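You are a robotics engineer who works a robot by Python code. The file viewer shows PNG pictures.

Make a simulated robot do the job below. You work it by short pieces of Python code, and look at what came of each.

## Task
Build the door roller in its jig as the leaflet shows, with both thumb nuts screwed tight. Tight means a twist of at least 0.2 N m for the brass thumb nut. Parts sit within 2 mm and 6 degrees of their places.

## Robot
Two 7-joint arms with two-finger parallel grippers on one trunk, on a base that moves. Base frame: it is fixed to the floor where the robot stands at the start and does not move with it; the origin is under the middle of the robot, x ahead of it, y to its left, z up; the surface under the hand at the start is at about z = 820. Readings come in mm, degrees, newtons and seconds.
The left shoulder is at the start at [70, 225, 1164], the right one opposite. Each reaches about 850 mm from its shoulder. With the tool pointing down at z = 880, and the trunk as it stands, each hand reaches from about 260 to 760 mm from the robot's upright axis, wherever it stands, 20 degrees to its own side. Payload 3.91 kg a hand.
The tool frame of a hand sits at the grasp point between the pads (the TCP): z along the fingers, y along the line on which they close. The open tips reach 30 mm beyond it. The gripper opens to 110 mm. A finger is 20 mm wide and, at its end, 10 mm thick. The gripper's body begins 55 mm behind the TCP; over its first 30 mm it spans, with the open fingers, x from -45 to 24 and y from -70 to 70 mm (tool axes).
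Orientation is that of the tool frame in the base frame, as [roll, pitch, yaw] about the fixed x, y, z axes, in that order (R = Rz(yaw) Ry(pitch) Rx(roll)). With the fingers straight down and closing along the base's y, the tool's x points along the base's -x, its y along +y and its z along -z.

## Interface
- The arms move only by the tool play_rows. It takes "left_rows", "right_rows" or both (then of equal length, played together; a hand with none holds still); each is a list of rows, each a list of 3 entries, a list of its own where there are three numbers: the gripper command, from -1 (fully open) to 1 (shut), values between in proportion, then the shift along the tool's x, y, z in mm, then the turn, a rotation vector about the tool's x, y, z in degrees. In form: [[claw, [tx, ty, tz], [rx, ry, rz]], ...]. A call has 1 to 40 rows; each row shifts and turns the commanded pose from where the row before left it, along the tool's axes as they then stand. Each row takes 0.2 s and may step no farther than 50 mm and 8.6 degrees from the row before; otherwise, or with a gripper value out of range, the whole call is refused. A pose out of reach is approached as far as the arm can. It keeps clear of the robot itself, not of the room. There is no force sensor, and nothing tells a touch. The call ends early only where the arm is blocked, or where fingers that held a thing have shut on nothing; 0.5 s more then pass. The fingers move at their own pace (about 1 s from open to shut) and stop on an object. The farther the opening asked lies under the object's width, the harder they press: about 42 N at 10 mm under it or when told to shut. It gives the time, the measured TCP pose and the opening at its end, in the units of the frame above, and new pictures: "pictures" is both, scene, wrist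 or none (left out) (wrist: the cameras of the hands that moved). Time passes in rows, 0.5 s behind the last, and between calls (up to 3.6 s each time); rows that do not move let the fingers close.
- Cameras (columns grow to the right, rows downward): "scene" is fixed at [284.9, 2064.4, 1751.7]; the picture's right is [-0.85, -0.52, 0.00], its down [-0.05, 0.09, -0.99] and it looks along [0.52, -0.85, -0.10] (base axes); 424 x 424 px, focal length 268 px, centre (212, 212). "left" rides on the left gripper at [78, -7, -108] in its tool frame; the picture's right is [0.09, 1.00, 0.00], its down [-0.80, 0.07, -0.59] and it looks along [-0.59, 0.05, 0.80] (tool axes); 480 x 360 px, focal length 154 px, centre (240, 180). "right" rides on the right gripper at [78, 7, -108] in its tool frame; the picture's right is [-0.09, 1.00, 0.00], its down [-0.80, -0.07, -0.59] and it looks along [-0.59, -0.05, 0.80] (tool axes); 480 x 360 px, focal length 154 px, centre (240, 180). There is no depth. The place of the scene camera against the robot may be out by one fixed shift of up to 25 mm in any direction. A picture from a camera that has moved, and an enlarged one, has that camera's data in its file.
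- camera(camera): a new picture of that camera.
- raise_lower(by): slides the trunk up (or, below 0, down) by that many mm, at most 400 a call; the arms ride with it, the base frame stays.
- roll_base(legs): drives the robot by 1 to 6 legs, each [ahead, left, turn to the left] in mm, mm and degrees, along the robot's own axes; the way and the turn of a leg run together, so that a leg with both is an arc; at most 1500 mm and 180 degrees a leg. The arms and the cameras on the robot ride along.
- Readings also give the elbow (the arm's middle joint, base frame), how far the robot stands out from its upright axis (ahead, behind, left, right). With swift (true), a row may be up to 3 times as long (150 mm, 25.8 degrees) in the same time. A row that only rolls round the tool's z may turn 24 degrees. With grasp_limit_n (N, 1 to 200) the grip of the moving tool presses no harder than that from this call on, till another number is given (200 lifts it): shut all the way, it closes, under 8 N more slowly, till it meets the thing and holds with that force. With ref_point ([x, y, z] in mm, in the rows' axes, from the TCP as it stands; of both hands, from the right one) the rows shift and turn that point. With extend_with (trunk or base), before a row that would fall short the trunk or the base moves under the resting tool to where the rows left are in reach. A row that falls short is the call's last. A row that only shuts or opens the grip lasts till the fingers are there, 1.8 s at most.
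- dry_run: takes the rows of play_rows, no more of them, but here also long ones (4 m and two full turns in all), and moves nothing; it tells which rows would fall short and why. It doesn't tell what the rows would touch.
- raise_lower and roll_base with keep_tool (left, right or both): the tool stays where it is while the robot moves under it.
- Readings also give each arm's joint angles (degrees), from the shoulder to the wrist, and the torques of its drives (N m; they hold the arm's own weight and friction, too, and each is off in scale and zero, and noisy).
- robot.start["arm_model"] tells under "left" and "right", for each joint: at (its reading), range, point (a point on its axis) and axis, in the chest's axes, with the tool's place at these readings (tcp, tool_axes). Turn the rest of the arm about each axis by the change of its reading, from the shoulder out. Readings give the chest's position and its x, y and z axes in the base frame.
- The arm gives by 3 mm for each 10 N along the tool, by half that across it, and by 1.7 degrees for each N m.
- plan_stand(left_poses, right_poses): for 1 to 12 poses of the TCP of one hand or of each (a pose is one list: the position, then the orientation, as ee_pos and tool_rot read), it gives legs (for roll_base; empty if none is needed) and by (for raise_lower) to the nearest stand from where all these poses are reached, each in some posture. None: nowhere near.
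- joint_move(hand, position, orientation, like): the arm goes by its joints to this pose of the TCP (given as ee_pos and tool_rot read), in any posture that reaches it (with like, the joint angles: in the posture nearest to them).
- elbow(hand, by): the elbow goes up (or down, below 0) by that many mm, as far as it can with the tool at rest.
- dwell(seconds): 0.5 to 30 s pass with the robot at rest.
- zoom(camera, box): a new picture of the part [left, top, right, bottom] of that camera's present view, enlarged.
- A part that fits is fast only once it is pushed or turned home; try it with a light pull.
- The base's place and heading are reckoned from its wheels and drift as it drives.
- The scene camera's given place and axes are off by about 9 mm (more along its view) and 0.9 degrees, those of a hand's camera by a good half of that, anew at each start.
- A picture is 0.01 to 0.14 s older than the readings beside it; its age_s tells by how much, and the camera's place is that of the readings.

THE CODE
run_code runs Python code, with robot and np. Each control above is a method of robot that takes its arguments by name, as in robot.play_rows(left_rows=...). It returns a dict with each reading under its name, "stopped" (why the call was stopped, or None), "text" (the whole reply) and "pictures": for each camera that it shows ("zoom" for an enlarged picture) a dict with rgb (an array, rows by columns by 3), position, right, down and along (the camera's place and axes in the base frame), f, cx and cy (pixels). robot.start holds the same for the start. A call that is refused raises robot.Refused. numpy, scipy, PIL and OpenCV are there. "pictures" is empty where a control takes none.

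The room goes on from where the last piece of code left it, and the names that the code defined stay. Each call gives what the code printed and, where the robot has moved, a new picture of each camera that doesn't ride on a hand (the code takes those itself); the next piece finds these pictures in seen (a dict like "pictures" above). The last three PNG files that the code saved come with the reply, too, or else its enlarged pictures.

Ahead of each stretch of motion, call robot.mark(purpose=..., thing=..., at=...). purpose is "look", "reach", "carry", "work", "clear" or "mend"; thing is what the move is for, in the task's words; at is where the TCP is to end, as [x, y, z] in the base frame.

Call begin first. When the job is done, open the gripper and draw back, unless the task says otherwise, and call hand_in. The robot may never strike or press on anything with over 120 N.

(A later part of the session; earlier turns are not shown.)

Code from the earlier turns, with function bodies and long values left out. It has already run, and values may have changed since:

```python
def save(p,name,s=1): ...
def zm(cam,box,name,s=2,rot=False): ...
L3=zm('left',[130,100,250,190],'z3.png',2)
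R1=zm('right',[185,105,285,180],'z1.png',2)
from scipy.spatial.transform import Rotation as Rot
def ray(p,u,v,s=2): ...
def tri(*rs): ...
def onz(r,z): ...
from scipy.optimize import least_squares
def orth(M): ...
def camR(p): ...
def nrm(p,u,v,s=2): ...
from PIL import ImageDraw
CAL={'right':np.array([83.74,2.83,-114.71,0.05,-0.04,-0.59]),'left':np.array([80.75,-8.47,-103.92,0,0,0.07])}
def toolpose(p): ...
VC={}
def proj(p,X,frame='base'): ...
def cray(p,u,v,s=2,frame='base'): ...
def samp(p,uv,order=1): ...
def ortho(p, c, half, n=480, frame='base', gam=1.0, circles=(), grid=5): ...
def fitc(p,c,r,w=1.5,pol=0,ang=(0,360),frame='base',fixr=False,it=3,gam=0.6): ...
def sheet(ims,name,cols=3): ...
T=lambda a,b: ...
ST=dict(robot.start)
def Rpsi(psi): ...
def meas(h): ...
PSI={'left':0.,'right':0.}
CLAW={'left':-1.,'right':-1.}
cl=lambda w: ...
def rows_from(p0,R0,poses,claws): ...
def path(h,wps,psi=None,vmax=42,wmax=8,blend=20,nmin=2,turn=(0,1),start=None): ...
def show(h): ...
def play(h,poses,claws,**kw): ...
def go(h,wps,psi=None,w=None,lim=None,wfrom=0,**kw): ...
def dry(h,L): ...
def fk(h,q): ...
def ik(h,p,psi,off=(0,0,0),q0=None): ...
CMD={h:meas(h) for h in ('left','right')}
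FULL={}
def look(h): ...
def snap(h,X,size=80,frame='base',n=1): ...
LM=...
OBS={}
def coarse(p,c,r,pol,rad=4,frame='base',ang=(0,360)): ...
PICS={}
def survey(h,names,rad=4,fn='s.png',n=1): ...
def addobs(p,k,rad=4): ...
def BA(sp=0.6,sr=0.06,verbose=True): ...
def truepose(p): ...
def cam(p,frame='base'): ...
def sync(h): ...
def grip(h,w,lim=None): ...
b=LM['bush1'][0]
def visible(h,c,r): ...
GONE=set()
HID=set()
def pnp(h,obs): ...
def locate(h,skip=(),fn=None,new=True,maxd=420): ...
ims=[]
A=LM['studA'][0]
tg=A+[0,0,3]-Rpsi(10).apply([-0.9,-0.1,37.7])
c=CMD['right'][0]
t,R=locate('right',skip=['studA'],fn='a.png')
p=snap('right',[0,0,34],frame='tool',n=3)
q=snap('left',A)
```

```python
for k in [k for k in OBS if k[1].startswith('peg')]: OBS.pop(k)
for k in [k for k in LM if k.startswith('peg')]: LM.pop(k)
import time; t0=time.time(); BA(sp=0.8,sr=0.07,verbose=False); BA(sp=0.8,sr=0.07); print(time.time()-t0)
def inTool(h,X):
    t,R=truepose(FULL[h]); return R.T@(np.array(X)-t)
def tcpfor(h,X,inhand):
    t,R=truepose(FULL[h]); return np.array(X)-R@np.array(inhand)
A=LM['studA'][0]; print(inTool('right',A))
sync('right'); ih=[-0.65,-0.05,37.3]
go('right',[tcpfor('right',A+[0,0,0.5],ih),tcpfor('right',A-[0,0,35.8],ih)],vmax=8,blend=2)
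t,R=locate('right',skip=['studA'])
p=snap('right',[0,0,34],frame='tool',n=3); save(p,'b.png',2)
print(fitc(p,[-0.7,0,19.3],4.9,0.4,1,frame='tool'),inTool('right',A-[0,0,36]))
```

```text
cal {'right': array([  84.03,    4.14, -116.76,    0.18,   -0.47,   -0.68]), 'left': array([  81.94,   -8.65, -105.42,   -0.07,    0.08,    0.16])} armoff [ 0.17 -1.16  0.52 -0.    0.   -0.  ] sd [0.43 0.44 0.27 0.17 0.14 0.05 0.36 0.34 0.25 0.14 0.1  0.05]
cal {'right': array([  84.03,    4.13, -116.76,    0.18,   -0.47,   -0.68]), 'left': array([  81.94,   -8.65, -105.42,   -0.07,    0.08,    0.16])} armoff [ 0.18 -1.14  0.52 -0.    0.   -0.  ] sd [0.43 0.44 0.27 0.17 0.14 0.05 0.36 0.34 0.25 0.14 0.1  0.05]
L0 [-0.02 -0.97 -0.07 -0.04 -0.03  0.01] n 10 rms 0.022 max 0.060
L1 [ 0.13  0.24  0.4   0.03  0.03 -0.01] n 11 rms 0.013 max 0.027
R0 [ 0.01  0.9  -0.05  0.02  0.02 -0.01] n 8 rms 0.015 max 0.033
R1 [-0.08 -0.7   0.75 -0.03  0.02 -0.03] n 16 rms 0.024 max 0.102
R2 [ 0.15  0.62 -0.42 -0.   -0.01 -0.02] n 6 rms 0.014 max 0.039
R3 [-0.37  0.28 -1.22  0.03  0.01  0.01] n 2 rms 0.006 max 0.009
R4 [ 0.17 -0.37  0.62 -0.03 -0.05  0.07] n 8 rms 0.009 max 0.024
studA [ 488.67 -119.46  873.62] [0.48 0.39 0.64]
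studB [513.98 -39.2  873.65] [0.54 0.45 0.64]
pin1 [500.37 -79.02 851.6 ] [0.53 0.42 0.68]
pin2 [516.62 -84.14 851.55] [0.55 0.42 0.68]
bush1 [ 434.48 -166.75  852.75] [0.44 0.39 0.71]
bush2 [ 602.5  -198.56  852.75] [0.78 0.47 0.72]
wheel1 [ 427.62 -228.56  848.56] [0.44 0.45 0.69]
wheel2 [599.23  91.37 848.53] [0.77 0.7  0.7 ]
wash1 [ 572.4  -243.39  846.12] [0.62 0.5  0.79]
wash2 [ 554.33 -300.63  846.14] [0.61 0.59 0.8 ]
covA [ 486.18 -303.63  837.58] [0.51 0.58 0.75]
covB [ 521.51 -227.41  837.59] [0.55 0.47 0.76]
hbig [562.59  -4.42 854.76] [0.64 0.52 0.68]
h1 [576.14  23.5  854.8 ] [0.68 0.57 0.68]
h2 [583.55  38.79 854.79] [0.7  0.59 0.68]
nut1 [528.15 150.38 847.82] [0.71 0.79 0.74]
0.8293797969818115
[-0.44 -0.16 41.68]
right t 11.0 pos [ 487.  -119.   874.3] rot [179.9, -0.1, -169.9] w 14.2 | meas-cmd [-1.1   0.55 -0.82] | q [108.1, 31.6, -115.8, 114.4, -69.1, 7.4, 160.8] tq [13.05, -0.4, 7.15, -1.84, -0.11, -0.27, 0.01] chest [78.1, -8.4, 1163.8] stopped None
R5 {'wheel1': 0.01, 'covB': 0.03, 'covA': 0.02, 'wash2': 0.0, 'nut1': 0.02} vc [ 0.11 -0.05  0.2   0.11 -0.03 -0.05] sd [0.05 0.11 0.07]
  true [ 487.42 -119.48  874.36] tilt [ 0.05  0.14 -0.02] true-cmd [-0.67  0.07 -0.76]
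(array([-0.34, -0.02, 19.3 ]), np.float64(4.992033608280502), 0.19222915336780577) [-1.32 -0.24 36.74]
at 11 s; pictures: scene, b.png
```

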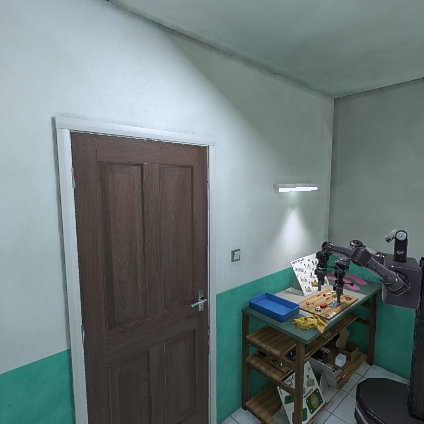

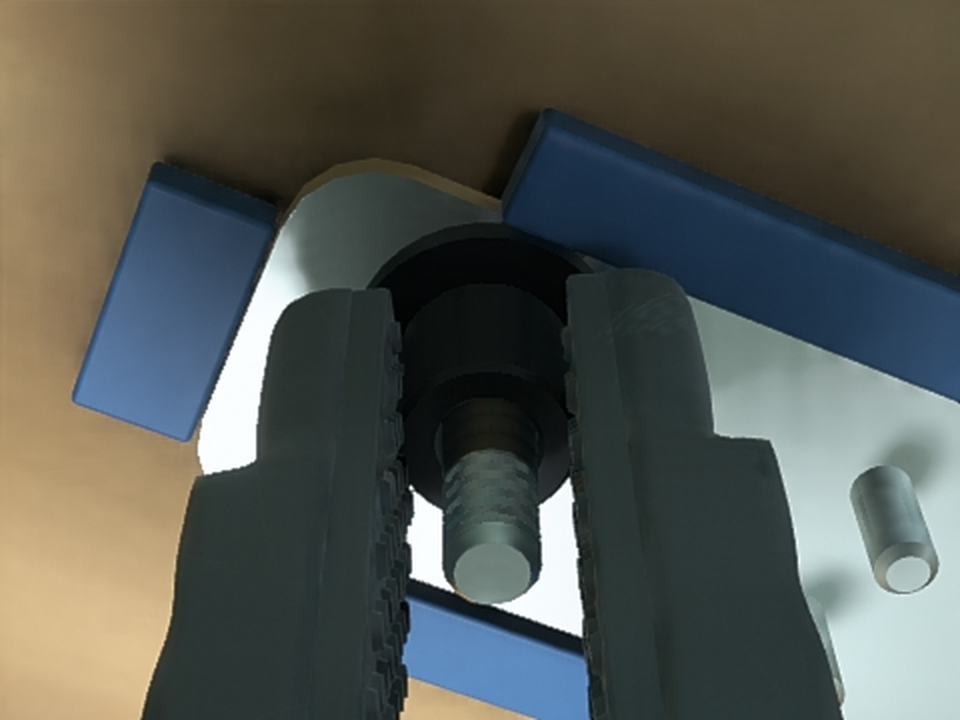

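```python
c=CMD['right'][0]; b=LM['bush2'][0]
robot.mark(purpose='clear',thing='first bush',at=[c[0],c[1],c[2]])
grip('right',30)
robot.mark(purpose='reach',thing='second bush',at=[b[0],b[1],872])
go('right',[[c[0],c[1],925],[b[0],b[1],920],[b[0],b[1],890]],vmax=36,blend=20)
t,R=locate('right',fn='a.png')
p=snap('right',[0,0,34],frame='tool'); save(p,'b.png',2)
print(inTool('right',b),fitc(p,b,4.9,0.4,1))
look('left'); survey('left',['studA','studB','pin1','pin2','hbig','h2'],fn=None);
```

```text
right t 12.0 pos [ 486.5 -120.4  872.9] rot [-180.0, -0.1, -169.9] w 29.9 | meas-cmd [-1.6  -0.85 -2.22] | q [108.0, 31.7, -115.9, 114.4, -69.0, 7.2, 160.8] tq [15.25, 0.05, 8.4, -1.24, -0.13, -0.07, 0.06] chest [78.3, -8.5, 1163.7] stopped None
right t 14.7 pos [ 600.6 -199.2  887.4] rot [179.9, -0.1, -169.9] w 29.9 | meas-cmd [-1.9  -0.64 -2.6 ] | q [110.3, 33.0, -122.0, 91.4, -68.9, 16.3, 136.7] tq [17.75, -0.61, 8.78, -2.52, -0.2, 0.02, 0.06] chest [78.8, -8.8, 1163.8] stopped None
R6 {'studA': 0.48, 'covB': 0.04, 'wash1': 0.02, 'bush2': 0.08, 'wash2': 0.07, 'pin2': 0.32, 'pin1': 0.3, 'hbig': 0.03, 'h1': 0.02, 'h2': 0.03} vc [-0.05 -1.18 -0.1  -0.09 -0.03  0.05] sd [0.06 0.05 0.1 ]
  true [ 601.18 -199.05  888.07] tilt [ 0.1   0.08 -0.01] true-cmd [-1.32 -0.49 -1.93]
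[-1.42  0.18 35.32] (array([ 602.52, -198.63,  852.75]), np.float64(4.8038084338712155), 0.05992269842865294)
L4 studA [ 488.42 -117.54  873.62] d [-0.25  1.92] r 3.01 e 0.03
L4 studB [513.99 -37.65 873.65] d [0.02 1.55] r 3.00 e 0.03
L4 pin1 [500.25 -77.34 851.6 ] d [-0.13  1.67] r 2.01 e 0.03
L4 pin2 [516.42 -82.56 851.55] d [-0.21  1.58] r 2.01 e 0.03
L4 hbig [562.55  -3.09 854.76] d [-0.05  1.33] r 5.32 e 0.03
L4 h2 [583.41  40.01 854.79] d [-0.14  1.22] r 3.32 e 0.03
at 15 s; pictures: scene, a.png, b.png
```

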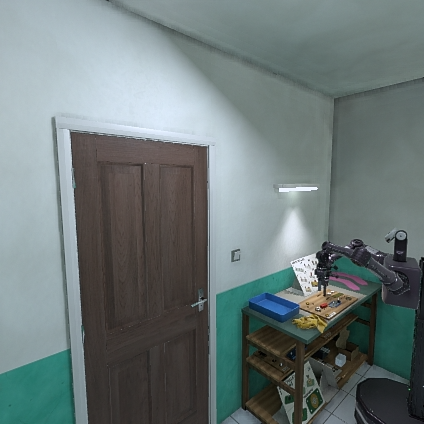

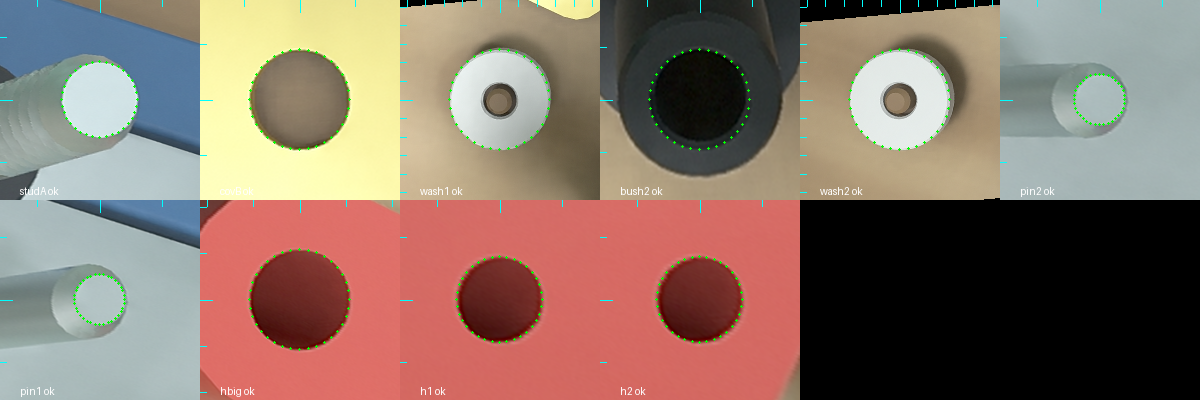

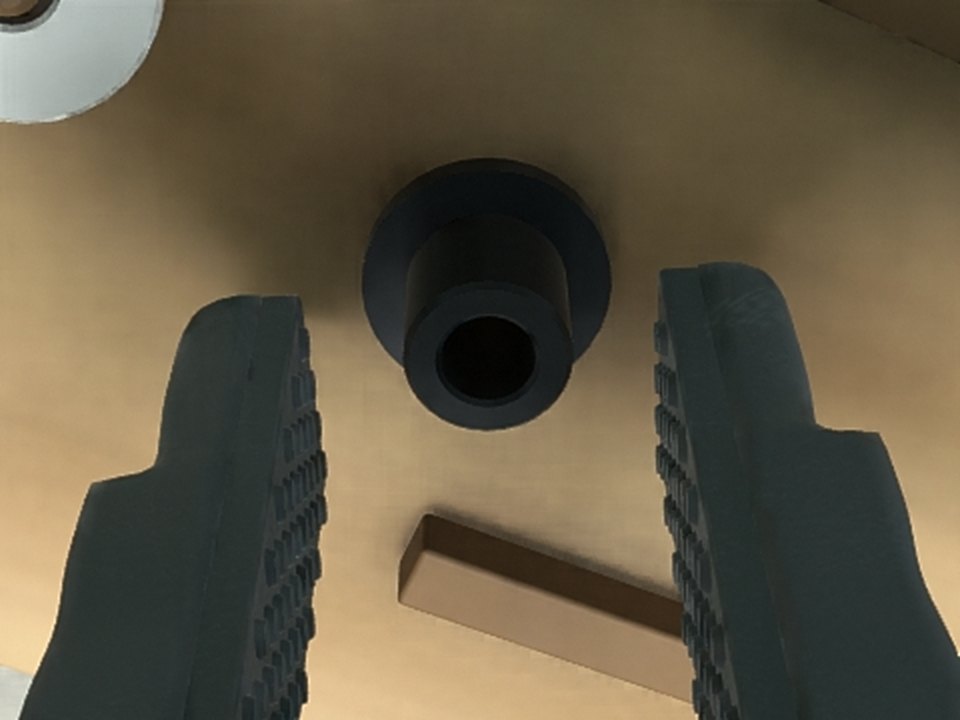

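```python
PLATE=['studA','studB','pin1','pin2']
for k in [k for k in OBS if k[0]=='L4' or (k[0] in('R5','R6') and k[1] in PLATE)]: OBS.pop(k)
def plate_move(X,m):
    c=(LM['studA'][0]+LM['studB'][0])/2
    return c+Rot.from_euler('z',m[2],degrees=True).apply(X-c)+[m[0],m[1],0]
def pnp(h,obs):
    F=FULL[h]; v=F['view']; X=np.array([LM[k][0] for k in obs]); Z=np.array(list(obs.values())); ip=np.array([k in PLATE for k in obs])
    def f(d,det=False):
        VC[v]=d[:6].copy(); o,R=cam(F); c=(np.where(ip[:,None],plate_move(X,d[6:]),X)-o)@R; e=(c[:,:2]/c[:,2:]-Z)*c[:,2:]**2/np.linalg.norm(c,axis=1)[:,None]
        if det: return e
        e=e/0.05; return np.r_[(e/(1+(e**2).sum(1,keepdims=True)/6)**.35).ravel(),d/[1.2,1.2,1.2,.07,.07,.07,.3,.3,.3]]
    s=least_squares(f,np.zeros(9)); e=f(s.x,True)
    new={k:plate_move(LM[k][0],s.x[6:]) for k in PLATE}
    for k in PLATE: LM[k][0]=new[k]
    print('  plate moved',s.x[6:])
    return e,np.sqrt(np.diag(np.linalg.inv(s.jac.T@s.jac)))
_loc=locate
def locate(h,**kw):
    r=_loc(h,**kw)
    for k in PLATE: OBS.pop((FULL[h]['view'],k),None)
    return r
sync('right'); b=LM['bush2'][0]
go('right',[tcpfor('right',b,[0,0,19.3])],vmax=10)
grip('right',0,25); GONE.add('bush2')
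t,R=locate('right'); ih=inTool('right',b); print('in hand',ih)
p=snap('right',[0,0,34],frame='tool',n=3); save(p,'a.png',2)
cf=fitc(p,ih+[0,0,18],12.5,1,1,ang=(-40,40),frame='tool',fixr=True); print(fitc(p,coarse(p,ih,4.9,1,2,'tool'),4.9,0.3,1,frame='tool'),cf)
assert 12<ST['right_width']<16 and np.linalg.norm(cf[0]-ih-[0,0,18])<1.5
ih=cf[0]; sync('right'); B=LM['studB'][0]; c=CMD['right'][0]
tg=B+[0,0,3]-Rpsi(15).apply(ih)
robot.mark(purpose='carry',thing='second bush onto the left stud',at=[tg[0],tg[1],875.5])
go('right',[[c[0],c[1],934],[tg[0],tg[1],934],tg],psi=15,vmax=36,blend=22)
t,R=locate('right',skip=['studB'],fn='c.png')
p=snap('right',[0,0,34],frame='tool',n=3); save(p,'b.png',2)
print(fitc(p,ih,12.5,1,1,ang=(-40,40),frame='tool',fixr=True),'stud',inTool('right',LM['studB'][0]))
```

```text
right t 15.6 pos [ 603.6 -196.8  870.5] rot [179.9, -0.1, -169.9] w 29.9 | meas-cmd [ 1.08  1.8  -1.55] | q [108.2, 32.4, -122.3, 90.2, -67.5, 15.2, 136.6] tq [17.9, -0.42, 8.27, -2.29, -0.14, -0.14, 0.06] chest [78.9, -8.8, 1163.8] stopped None
right t 16.9 pos [ 603.2 -196.3  870.9] rot [180.0, -0.3, -170.0] w 14.3 | meas-cmd [ 0.68  2.3  -1.15] | q [108.2, 32.3, -122.2, 90.0, -67.7, 15.4, 136.5] tq [17.79, -1.11, 8.51, -2.41, -0.14, -0.04, 0.04] chest [78.8, -8.7, 1163.8] stopped None
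  plate moved [-0.35  0.23 -0.25]
R7 {'studA': 0.01, 'covB': 0.01, 'wash1': 0.02, 'wash2': 0.02, 'pin2': 0.01, 'pin1': 0.01, 'hbig': 0.0, 'h1': 0.0} vc [ 0.4   0.84 -0.67 -0.02 -0.01 -0.05] sd [0.04 0.05 0.09]
  true [ 602.85 -197.13  872.36] tilt [ 0.09  0.35 -0.  ] true-cmd [0.33 1.47 0.31]
in hand [ 0.49 -1.4  19.61]
(array([ 0.74, -0.22, 19.61]), np.float64(4.852099838173568), 0.07712285288681064) (array([ 0.91,  0.01, 37.61]), 12.5, 0.02391631176886655)
right t 19.2 pos [515.4 -38.6 914.8] rot [180.0, 0.0, -165.0] w 14.3 | meas-cmd [0.72 0.2  0.55] | q [110.0, 17.1, -110.1, 102.3, -72.1, 15.5, 159.5] tq [16.47, 1.18, 8.75, -2.33, -0.04, -0.12, 0.06] chest [78.1, -9.8, 1163.9] stopped None
  plate moved [ 0.06 -0.14 -0.07]
R8 {'studA': 0.01, 'pin1': 0.02, 'pin2': 0.0, 'covB': 0.01, 'nut1': 0.01, 'wash1': 0.0, 'wash2': 0.01} vc [-0.59  0.53 -0.49 -0.04  0.01  0.07] sd [0.08 0.15 0.05]
  true [515.07 -39.04 915.26] tilt [ 0.11  0.07 -0.  ] true-cmd [ 0.39 -0.24  1.01]
(array([ 0.85,  0.02, 37.61]), 12.5, 0.01750375079855626) stud [ 1.12  0.06 41.62]
at 19 s; pictures: scene, a.png, c.png, b.png
```

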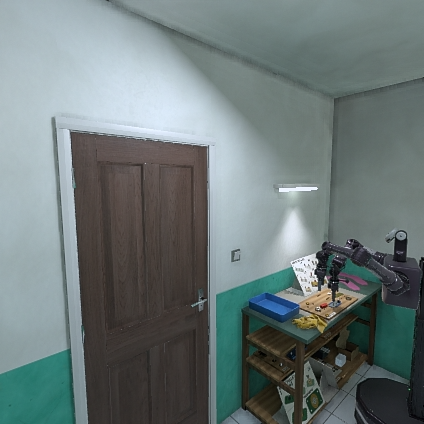

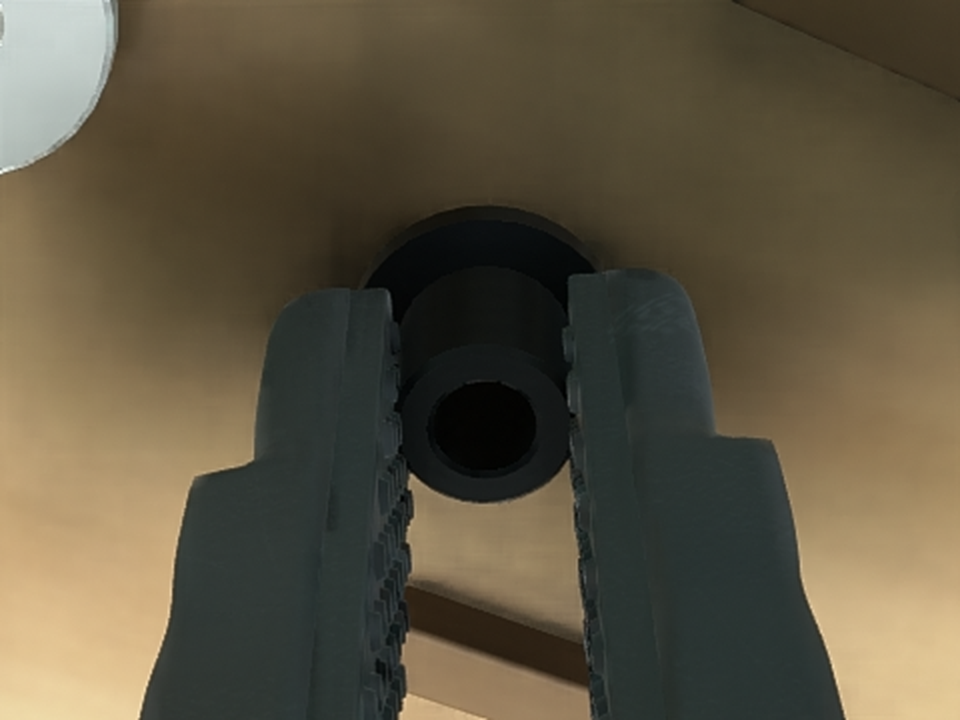

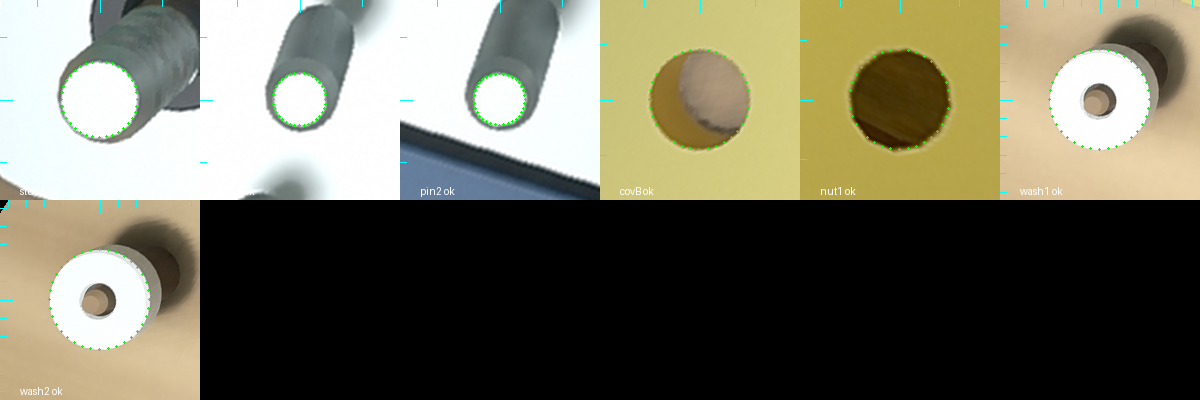

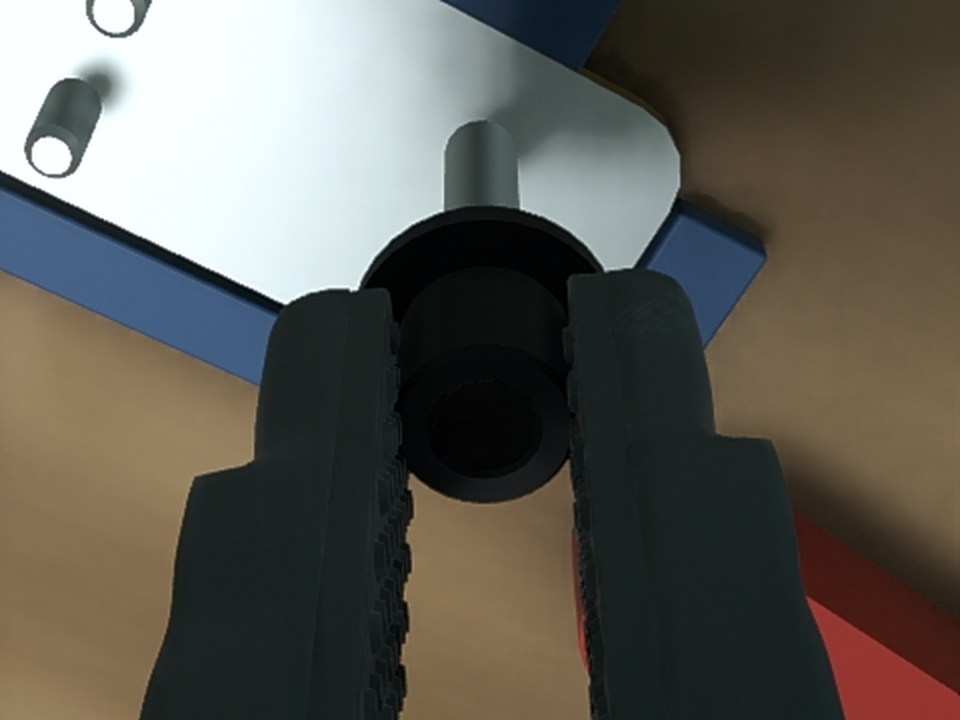

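```python
sync('right'); ih=np.array([0.85,0,37.6]); B=LM['studB'][0].copy()
go('right',[tcpfor('right',B+[0,0,0.5],ih),tcpfor('right',B-[0,0,6],ih)],vmax=5,blend=2)
t,R=locate('right',skip=['studB'])
p=snap('right',[0,0,34],frame='tool',n=3); cf=fitc(p,ih,12.5,1,1,ang=(-40,40),frame='tool',fixr=True); s=inTool('right',LM['studB'][0]); print(cf,s)
assert s[2]<33.5 and np.linalg.norm(cf[0]-ih)<0.7
sync('right')
go('right',[tcpfor('right',LM['studB'][0]-[0,0,35.6],ih)],vmax=12)
t,R=locate('right',skip=['studB']); print(inTool('right',LM['studB'][0]-[0,0,36]))
save(snap('right',[0,0,34],frame='tool'),'b.png',2)
```

```text
right t 20.2 pos [515.1 -38.9 904.2] rot [180.0, 0.0, -165.0] w 14.3 | meas-cmd [ 0.32  0.14 -1.04] | q [108.8, 16.9, -110.7, 102.1, -71.3, 14.3, 159.4] tq [15.64, 0.3, 8.83, -2.63, -0.11, -0.1, -0.01] chest [77.9, -9.6, 1163.9] stopped None
  plate moved [-0.01  0.01 -0.04]
R9 {'studA': 0.03, 'pin1': 0.02, 'pin2': 0.0, 'covB': 0.01, 'nut1': 0.01, 'wash1': 0.01, 'wash2': 0.01} vc [-0.54  0.78 -0.54  0.01  0.02  0.02] sd [0.07 0.14 0.05]
  true [514.65 -38.97 904.91] tilt [ 0.14  0.01 -0.  ] true-cmd [-0.14  0.06 -0.33]
(array([ 0.86,  0.03, 37.6 ]), 12.5, 0.01755283471843505) [ 0.76 -0.09 31.27]
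right t 21.3 pos [514.2 -39.7 874.9] rot [180.0, 0.0, -165.0] w 14.3 | meas-cmd [-0.56 -0.65 -0.75] | q [106.3, 15.7, -113.5, 101.1, -68.3, 11.6, 159.5] tq [16.19, 0.22, 8.72, -1.98, -0.12, -0.08, 0.03] chest [77.9, -9.6, 1164.2] stopped None
  plate moved [-0.15  0.12  0.28]
R10 {'studA': 0.02, 'pin1': 0.03, 'pin2': 0.01, 'covB': 0.02, 'nut1': 0.0, 'wash1': 0.02} vc [-0.92 -0.51  1.62  0.03  0.03 -0.  ] sd [0.05 0.2  0.05]
  true [514.57 -38.32 875.38] tilt [0.17 0.01 0.01] true-cmd [-0.19  0.73 -0.27]
[ 1.14 -0.51 37.73]
at 21 s; pictures: scene, b.png
```

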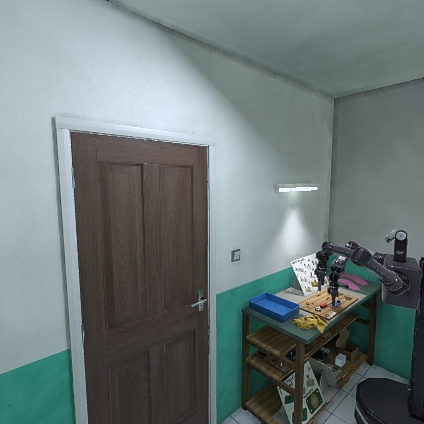

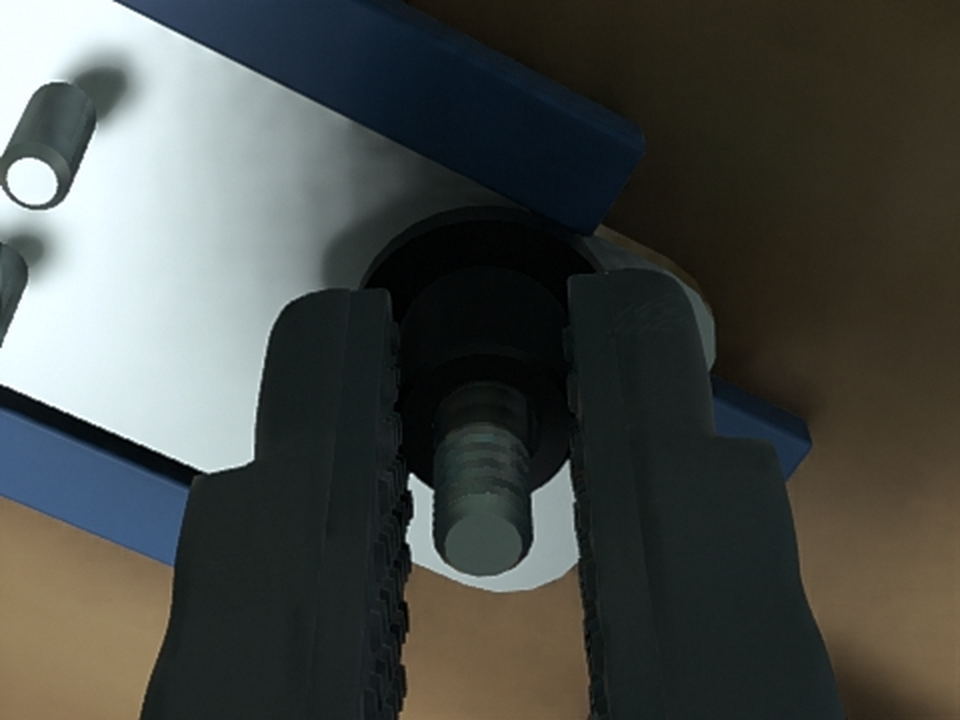

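```python
c=CMD['right'][0]; b=LM['wheel1'][0]
robot.mark(purpose='clear',thing='second bush',at=list(c))
grip('right',30)
robot.mark(purpose='reach',thing='first wheel',at=[b[0],b[1],865.5])
go('right',[[c[0],c[1],928],[b[0],b[1],920],[b[0],b[1],885]],w=58,wfrom=0.3,vmax=38,blend=20)
t,R=locate('right',fn='a.png')
save(snap('right',[0,0,34],frame='tool',size=120),'b.png',2)
print(inTool('right',b))
p=PICS[(FULL['right']['view'],'wheel1')]
print(fitc(p,b,21.7,0.7,-1,ang=(-70,70)))
for dz in (12,13,14): print(dz,fitc(p,b-[0,0,dz],22,1,0,ang=(120,240),fixr=True))
```

```text
right t 22.1 pos [513.9 -39.7 875.4] rot [180.0, -0.1, -165.0] w 30.6 | meas-cmd [-0.86 -0.65 -0.25] | q [106.3, 15.7, -113.5, 101.1, -68.4, 11.7, 159.5] tq [16.05, 0.41, 8.62, -2.06, -0.11, -0.03, 0.04] chest [77.9, -9.5, 1164.2] stopped None
right t 24.9 pos [ 427.7 -229.1  885. ] rot [179.9, 0.0, -165.0] w 58.4 | meas-cmd [ 0.08 -0.54  0.  ] | q [118.7, 56.3, -125.5, 132.1, -71.4, 4.1, 146.6] tq [10.94, -3.43, 7.65, -1.2, -0.09, 0.02, 0.02] chest [78.6, -8.8, 1162.6] stopped None
  plate moved [0. 0. 0.]
R11 {'wheel1': 0.0} vc [ 0.52 -0.19  0.26 -0.   -0.   -0.  ] sd [0.57 0.14 1.05]
  true [ 427.29 -228.54  885.51] tilt [ 0.23 -0.   -0.08] true-cmd [-0.33  0.02  0.51]
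[-0.28 -0.24 36.95]
(array([ 427.73, -228.59,  848.56]), np.float64(21.591352396905236), 0.03318740518733421)
12 (array([ 427.65, -228.53,  836.56]), 22, 0.03157621448099235)
13 (array([ 428.  , -228.41,  835.56]), 22, 0.0453931568634367)
14 (array([ 428.35, -228.3 ,  834.56]), 22, 0.06609504203663086)
at 25 s; pictures: scene, a.png, b.png
```

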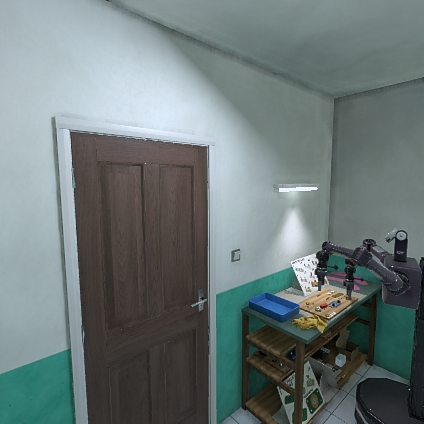

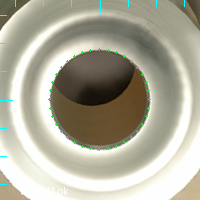

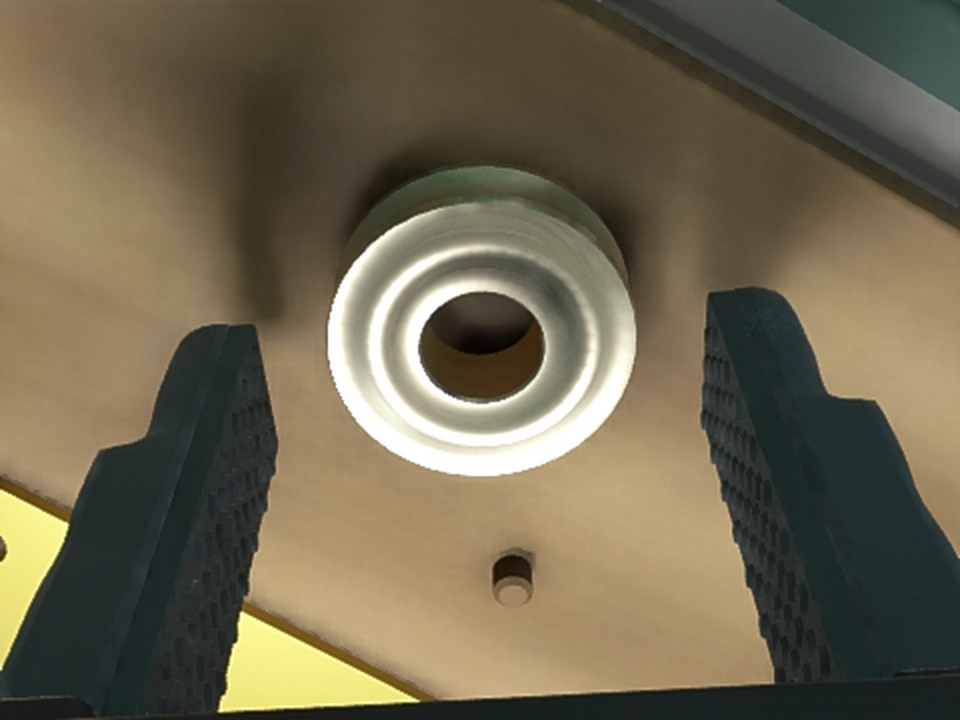

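```python
b=LM['wheel1'][0]
for v in ('R1','R2','R3','R4','R5','R11'):
    p=PICS[(v,'wheel1')]; d=b-cam(p)[0]; a=np.degrees(np.arctan2(d[1],d[0]))
    print(v,round(a),fitc(p,b,21.6,0.6,-1,ang=(a-110,a+110)),fitc(p,b,8.8,0.4,1)[1:])
p=PICS[('R11','wheel1')]
for dz in (13,13.5,14): print(dz,fitc(p,b-[0,0,dz],8.3,1,0,ang=(-35,65)),fitc(p,b-[0,0,dz],21.5,1,0,ang=(125,265)))
```

```text
R1 -54 (array([ 427.6 , -228.49,  848.56]), np.float64(21.71436796081122), 0.03422184576967169) (np.float64(8.84359245069764), 0.04169938544482399)
R2 -40 (array([ 427.62, -228.5 ,  848.56]), np.float64(21.622716216167692), 0.03250823725364782) (np.float64(8.915491844128743), 0.017460663390544084)
R3 -33 (array([ 427.61, -228.49,  848.56]), np.float64(21.663786936360083), 0.01807345941118399) (np.float64(8.937494169014618), 0.01594958074810915)
R4 -77 (array([ 427.62, -228.47,  848.56]), np.float64(21.60385736599675), 0.01787240847014715) (np.float64(8.948296290539115), 0.014242412682505368)
R5 -77 (array([ 428.39, -228.59,  848.56]), np.float64(20.857548225218235), 0.058522977506925145) (np.float64(8.964267933885898), 0.016337149647361215)
R11 12 (array([ 427.67, -228.59,  848.56]), np.float64(21.638657827370814), 0.016795010626889706) (np.float64(8.925842954164716), 0.01729018984024666)
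13 (array([ 427.35, -228.63,  835.56]), np.float64(8.413208507469294), 0.030020767801129722) (array([ 428.27, -228.42,  835.56]), np.float64(22.244949502396455), 0.01731319385039143)
13.5 (array([ 427.58, -228.58,  835.06]), np.float64(8.452223161247211), 0.018955999889829656) (array([ 428.53, -228.36,  835.06]), np.float64(22.315433640426573), 0.0175539926389483)
14 (array([ 427.83, -228.52,  834.56]), np.float64(8.477869571302508), 0.03260623266801943) (array([ 428.77, -228.31,  834.56]), np.float64(22.3785529686893), 0.017541409019241172)
at 25 s; pictures: none, as the robot has not moved
```

```python
LM['wheel1'][1]=LM['wheel2'][1]=8.9
def held(h,c,r,pol,ang=(0,360),w=0.5,rad=2.5,size=90,fn=None):
    p=snap(h,c,frame='tool',n=2,size=size); c=np.array(c,float)
    cc,rr,e=fitc(p,coarse(p,c,r,pol,rad,'tool',ang),r,w,pol,ang=ang,frame='tool')
    o=CAL[h][:3]; print('  held',cc,'r %.3f e %.3f'%(rr,e),'by size',o+(cc-o)*r/rr)
    if fn: save(p,fn,2)
    return cc,rr,p
sync('right'); b=LM['wheel1'][0]
go('right',[tcpfor('right',b,[0,0,16.8])],vmax=10)
grip('right',0,25); GONE.add('wheel1')
t,R=locate('right')
cc,rr,p=held('right',[0,0,16.8],8.93,1,fn='a.png'); held('right',cc,21.64,-1,ang=(130,230))
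assert 40<ST['right_width']<45
ih=cc+[0,0,14]; A=LM['studA'][0]; c=CMD['right'][0]
tg=A+[0,0,2]-Rpsi(15).apply(ih)
robot.mark(purpose='carry',thing='first wheel onto the right bush',at=[tg[0],tg[1],871.5])
go('right',[[c[0],c[1],920],[tg[0],tg[1],920],tg],vmax=32,blend=20)
t,R=locate('right',skip=['studA','pin1','pin2'],fn='c.png')
cc,rr,p=held('right',cc,8.93,1,fn='b.png'); print('stud',inTool('right',LM['studA'][0]))
```

```text
right t 25.9 pos [ 427.1 -230.   864.8] rot [-179.9, 0.1, -165.0] w 58.4 | meas-cmd [-0.52 -1.38 -0.56] | q [115.5, 55.9, -126.7, 130.7, -69.4, 0.7, 145.6] tq [9.95, -2.56, 6.58, 0.03, 0.12, 0.26, -0.04] chest [78.4, -8.6, 1162.7] stopped None
right t 27.0 pos [ 426.9 -230.1  864.8] rot [-179.9, 0.0, -165.0] w 43.3 | meas-cmd [-0.72 -1.48 -0.56] | q [115.5, 55.7, -126.7, 130.7, -69.5, 0.8, 145.6] tq [9.46, -3.31, 6.5, 0.08, -0.03, 0.26, 0.04] chest [78.1, -8.7, 1162.6] stopped None
  plate moved [0. 0. 0.]
R12 {'covA': 0.0} vc [ 0.42  0.65  0.16  0.   -0.    0.  ] sd [0.81 0.34 0.83]
  true [ 427.28 -229.64  866.03] tilt [-0.03  0.09  0.1 ] true-cmd [-0.34 -1.02  0.67]
  held [ 0.17 -0.04 16.8 ] r 8.922 e 0.033 by size [ 0.1  -0.05 16.92]
  held [ 0.31 -0.18 16.8 ] r 21.686 e 0.022 by size [ 0.49 -0.18 16.52]
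right t 29.1 pos [ 489.5 -118.3  906.6] rot [-179.9, -0.2, -164.9] w 43.2 | meas-cmd [1.18 0.82 0.18] | q [113.3, 31.4, -115.2, 115.5, -70.4, 12.4, 156.9] tq [15.19, 0.06, 8.79, -1.75, -0.09, -0.11, 0.02] chest [78.3, -9.9, 1162.5] stopped None
  plate moved [0. 0. 0.]
R13 {'covB': 0.01, 'covA': 0.01, 'wash1': 0.01, 'wash2': 0.01, 'nut1': 0.01} vc [-0.27 -1.06  0.91 -0.05 -0.   -0.1 ] sd [0.07 0.1  0.07]
  true [ 489.6  -118.12  906.37] tilt [-0.12  0.09  0.01] true-cmd [ 1.28  1.01 -0.05]
  held [ 0.34 -0.01 16.8 ] r 9.044 e 0.077 by size [ 1.4   0.05 15.12]
stud [ 1.6  -0.63 32.76]
at 29 s; pictures: scene, a.png, c.png, b.png
```

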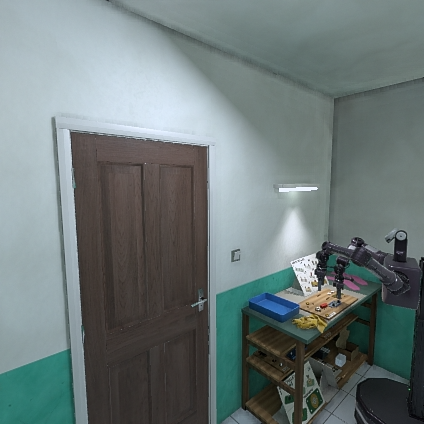

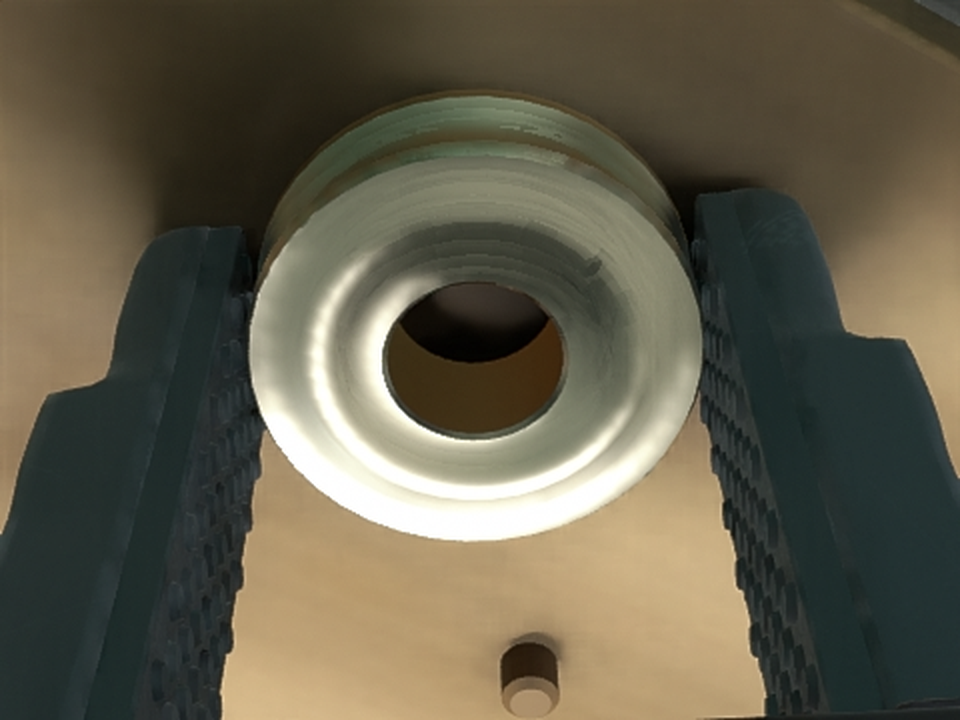

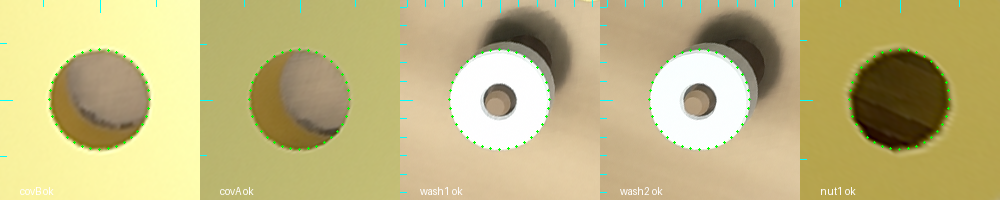

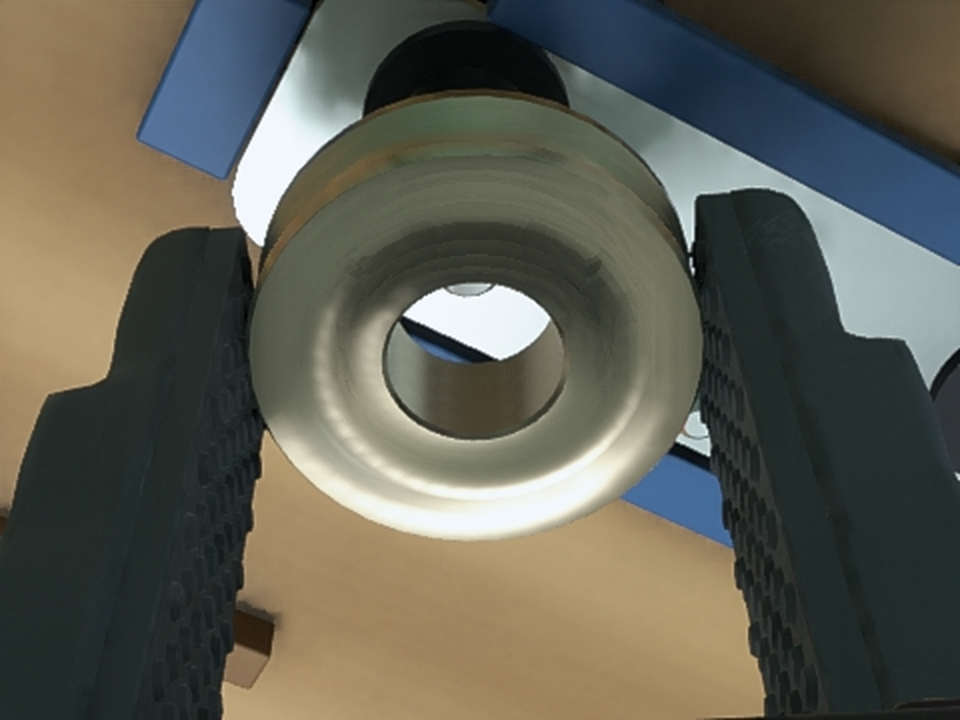

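```python
sync('right'); ih=np.array([0.2,-0.05,30.8]); A=LM['studA'][0].copy()
go('right',[tcpfor('right',A-[0,0,6],ih),tcpfor('right',A-[0,0,16.5],ih)],vmax=8,blend=3)
t,R=locate('right',skip=['pin1','pin2'],fn='c.png')
cc,rr,p=held('right',[0.2,0,16.8],21.64,-1,ang=(130,230),fn='b.png'); s=inTool('right',LM['studA'][0]); print('stud',s)
```

```text
right t 30.3 pos [ 487.4 -119.3  886.2] rot [-179.9, -0.3, -164.9] w 43.2 | meas-cmd [-0.99 -0.25 -1.72] | q [111.0, 31.4, -116.3, 115.3, -69.1, 9.7, 156.7] tq [15.33, 0.03, 8.09, -1.85, -0.09, -0.1, 0.0] chest [78.4, -9.7, 1162.5] stopped None
  plate moved [0.07 0.12 0.03]
R14 {'studA': 0.0, 'covB': 0.01, 'covA': 0.0, 'wash1': 0.0, 'wash2': 0.0, 'nut1': 0.01} vc [ 0.19  0.47 -0.36  0.03 -0.01 -0.04] sd [0.06 0.09 0.06]
  true [ 487.22 -119.23  887.29] tilt [-0.1   0.15  0.05] true-cmd [-1.16 -0.18 -0.63]
  held [-0.53 -0.28 16.8 ] r 20.868 e 0.062 by size [-3.66 -0.44 21.74]
stud [-1.07 -0.13 13.67]
at 30 s; pictures: scene, c.png, b.png
```

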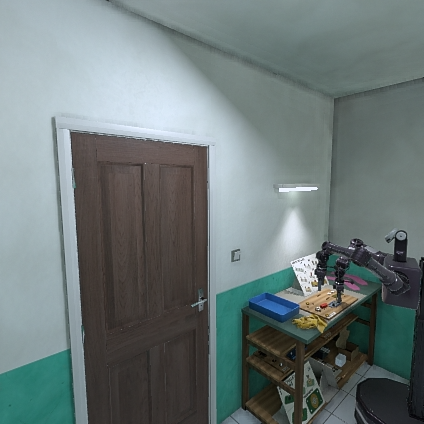

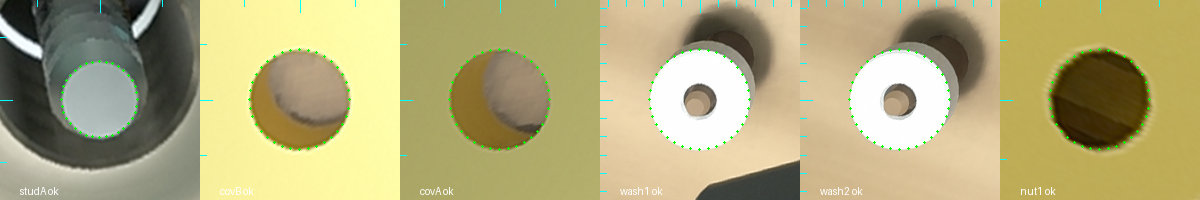

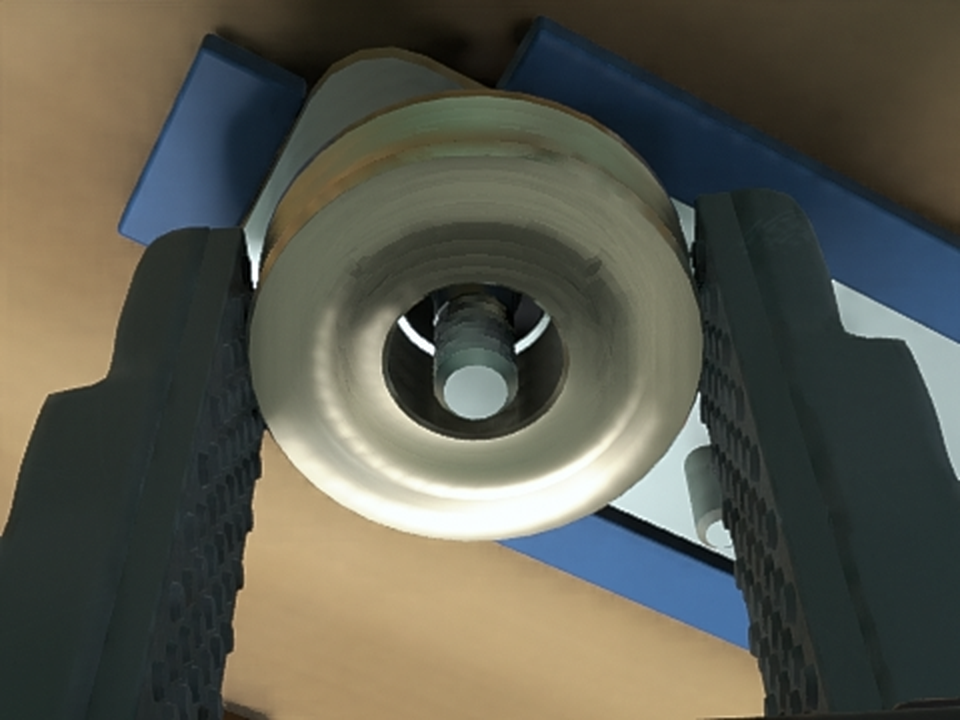

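```python
def sync(h,g=1.0):
    t,R=truepose(FULL[h]); CMD[h]=(CMD[h][0]+g*(t-CMD[h][0]),CMD[h][1])
def steps(h,pts,w=None,**kw):
    return play(h,[(np.array(p,float),CMD[h][1]) for p in pts],[CLAW[h] if w is None else cl(w)]*len(pts),**kw)
sync('right',0.9); A=LM['studA'][0].copy()
steps('right',[tcpfor('right',A-[0,0,d],ih) for d in (17.1,17.7,19,21.5,25,29,31.5,32.6)])
t,R=locate('right',skip=['pin1','pin2'])
save(snap('right',[0.2,0,16.8],frame='tool',size=90),'b.png',2); print('flange top in tool',inTool('right',LM['studA'][0]-[0,0,33]))
```

```text
right t 32.1 pos [ 487.7 -119.3  869.9] rot [-179.9, -0.2, -164.9] w 43.2 | meas-cmd [-0.82 -0.35 -1.92] | q [109.7, 30.5, -118.3, 114.3, -67.0, 8.1, 156.4] tq [14.82, -0.46, 8.52, -1.48, -0.09, -0.11, 0.07] chest [78.7, -8.9, 1163.1] stopped None
  plate moved [0. 0. 0.]
R15 {'covB': 0.02, 'covA': 0.02, 'wash2': 0.01, 'nut1': 0.01} vc [-0.62 -0.07  0.08 -0.06  0.01 -0.06] sd [0.05 0.11 0.07]
  true [ 488.58 -119.52  871.41] tilt [-0.1   0.13  0.01] true-cmd [ 0.07 -0.57 -0.41]
flange top in tool [ 0.13  0.52 30.79]
at 32 s; pictures: scene, b.png
```

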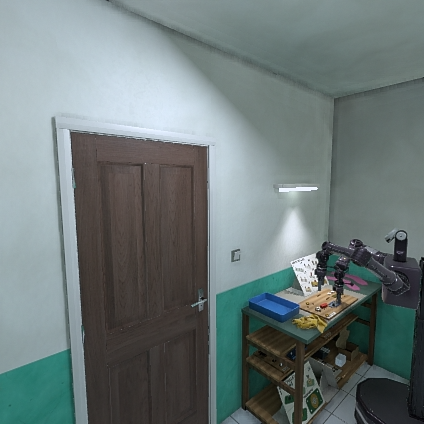

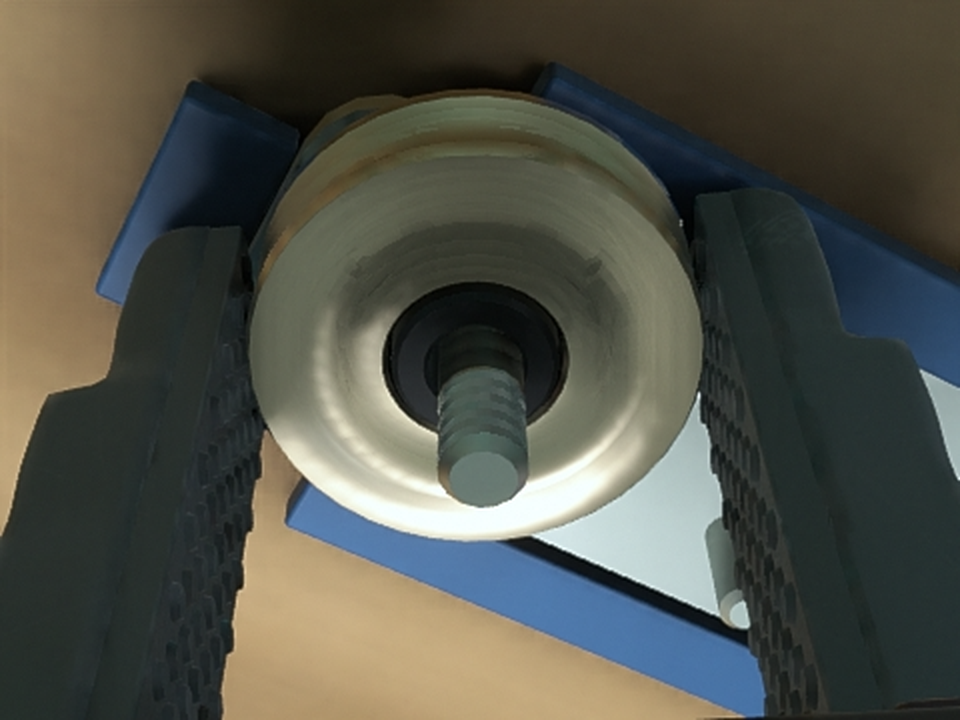

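```python
def go2(L,Rr,delay=None):
    spec={'left':L,'right':Rr}; P={};delay=delay or {}
    def mk(h,nmin=2):
        s=dict(spec[h]); s.pop('w',None); s.pop('wfrom',None); return path(h,nmin=nmin,**s)
    n=max(len(mk(h)[0])+delay.get(h,0) for h in spec); rows={};C={}
    for h in spec:
        d=delay.get(h,0); poses,psi=mk(h,n-d); poses=[CMD[h]]*d+poses; P[h]=(poses,psi); w=spec[h].get('w')
        C[h]=[CLAW[h] if (w is None or i<spec[h].get('wfrom',0)*n) else cl(w) for i in range(n)]
        rows[h+'_rows']=rows_from(*CMD[h],poses,C[h])
    d=robot.dry_run(**rows)['text']; assert d.startswith('every'),d
    r=robot.play_rows(**rows); ST.update(r)
    for h in spec: CMD[h]=P[h][0][-1]; PSI[h]=P[h][1]; CLAW[h]=C[h][-1]; show(h)
    if r['stopped']: print(r['text'])
    return r
c=CMD['right'][0]; b=LM['wash2'][0]; w2=LM['wheel2'][0]
robot.mark(purpose='clear',thing='first wheel',at=list(c))
grip('right',54)
robot.mark(purpose='reach',thing='second wheel (left hand), first washer (right hand)',at=[w2[0],w2[1],865.5])
go2(dict(wps=[[w2[0],w2[1],950],[w2[0],w2[1],886]],psi=-45,w=55,blend=40,vmax=36),
    dict(wps=[[c[0],c[1],925],[b[0],b[1],920],[b[0],b[1],884]],w=40,wfrom=0.35,vmax=38,blend=20))
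t,R=locate('left',fn='a.png'); save(FULL['left'],'b.png',2); print(inTool('left',w2))
t,R=locate('right'); save(snap('right',[0,0,34],frame='tool',size=90),'c.png',2); print(inTool('right',b))
```

```text
right t 32.9 pos [ 488.7 -120.5  870. ] rot [-179.9, -0.3, -164.9] w 53.9 | meas-cmd [ 0.18 -1.55 -1.82] | q [109.6, 30.5, -118.3, 114.2, -67.0, 8.1, 156.2] tq [15.05, -0.78, 8.21, -1.15, -0.12, -0.09, 0.1] chest [78.7, -9.0, 1163.1] stopped None
left t 36.3 pos [597.8  90.8 885.9] rot [-179.9, -0.2, 135.0] w 54.5 | meas-cmd [-1.43 -0.57 -0.1 ] | q [114.0, 17.2, -127.6, 89.3, -60.4, 23.2, 115.4] tq [26.83, 0.79, 6.83, -4.85, 0.04, 0.18, -0.17] chest [78.7, -10.8, 1162.8] stopped None
right t 36.3 pos [ 554.3 -301.1  883.3] rot [-179.9, -0.1, -164.9] w 39.7 | meas-cmd [-0.03 -0.47 -0.7 ] | q [116.9, 51.4, -128.9, 102.4, -69.6, 12.0, 122.6] tq [14.38, -3.89, 8.52, -2.18, -0.07, -0.07, 0.02] chest [78.7, -10.8, 1162.8] stopped None
  plate moved [-0.11 -0.03  0.07]
L5 {'nut1': 0.05, 'wheel2': 0.04, 'hbig': 0.03, 'studB': 0.0} vc [ 0.11 -1.96 -0.04 -0.06  0.02 -0.06] sd [0.06 0.06 0.1 ]
  true [598.31  91.66 887.45] tilt [0.27 0.23 0.03] true-cmd [-0.92  0.29  1.45]
[-1.09  0.42 38.92]
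  plate moved [0. 0. 0.]
R16 {'covA': 0.03, 'wash2': 0.03, 'covB': 0.04, 'hbig': 0.01} vc [ 0.24  0.39  0.05 -0.01 -0.01  0.02] sd [0.07 0.04 0.13]
  true [ 554.78 -301.75  883.92] tilt [-0.12 -0.01  0.05] true-cmd [ 0.45 -1.13 -0.08]
[ 0.13  1.29 37.78]
at 36 s; pictures: scene, a.png, b.png, c.png
```

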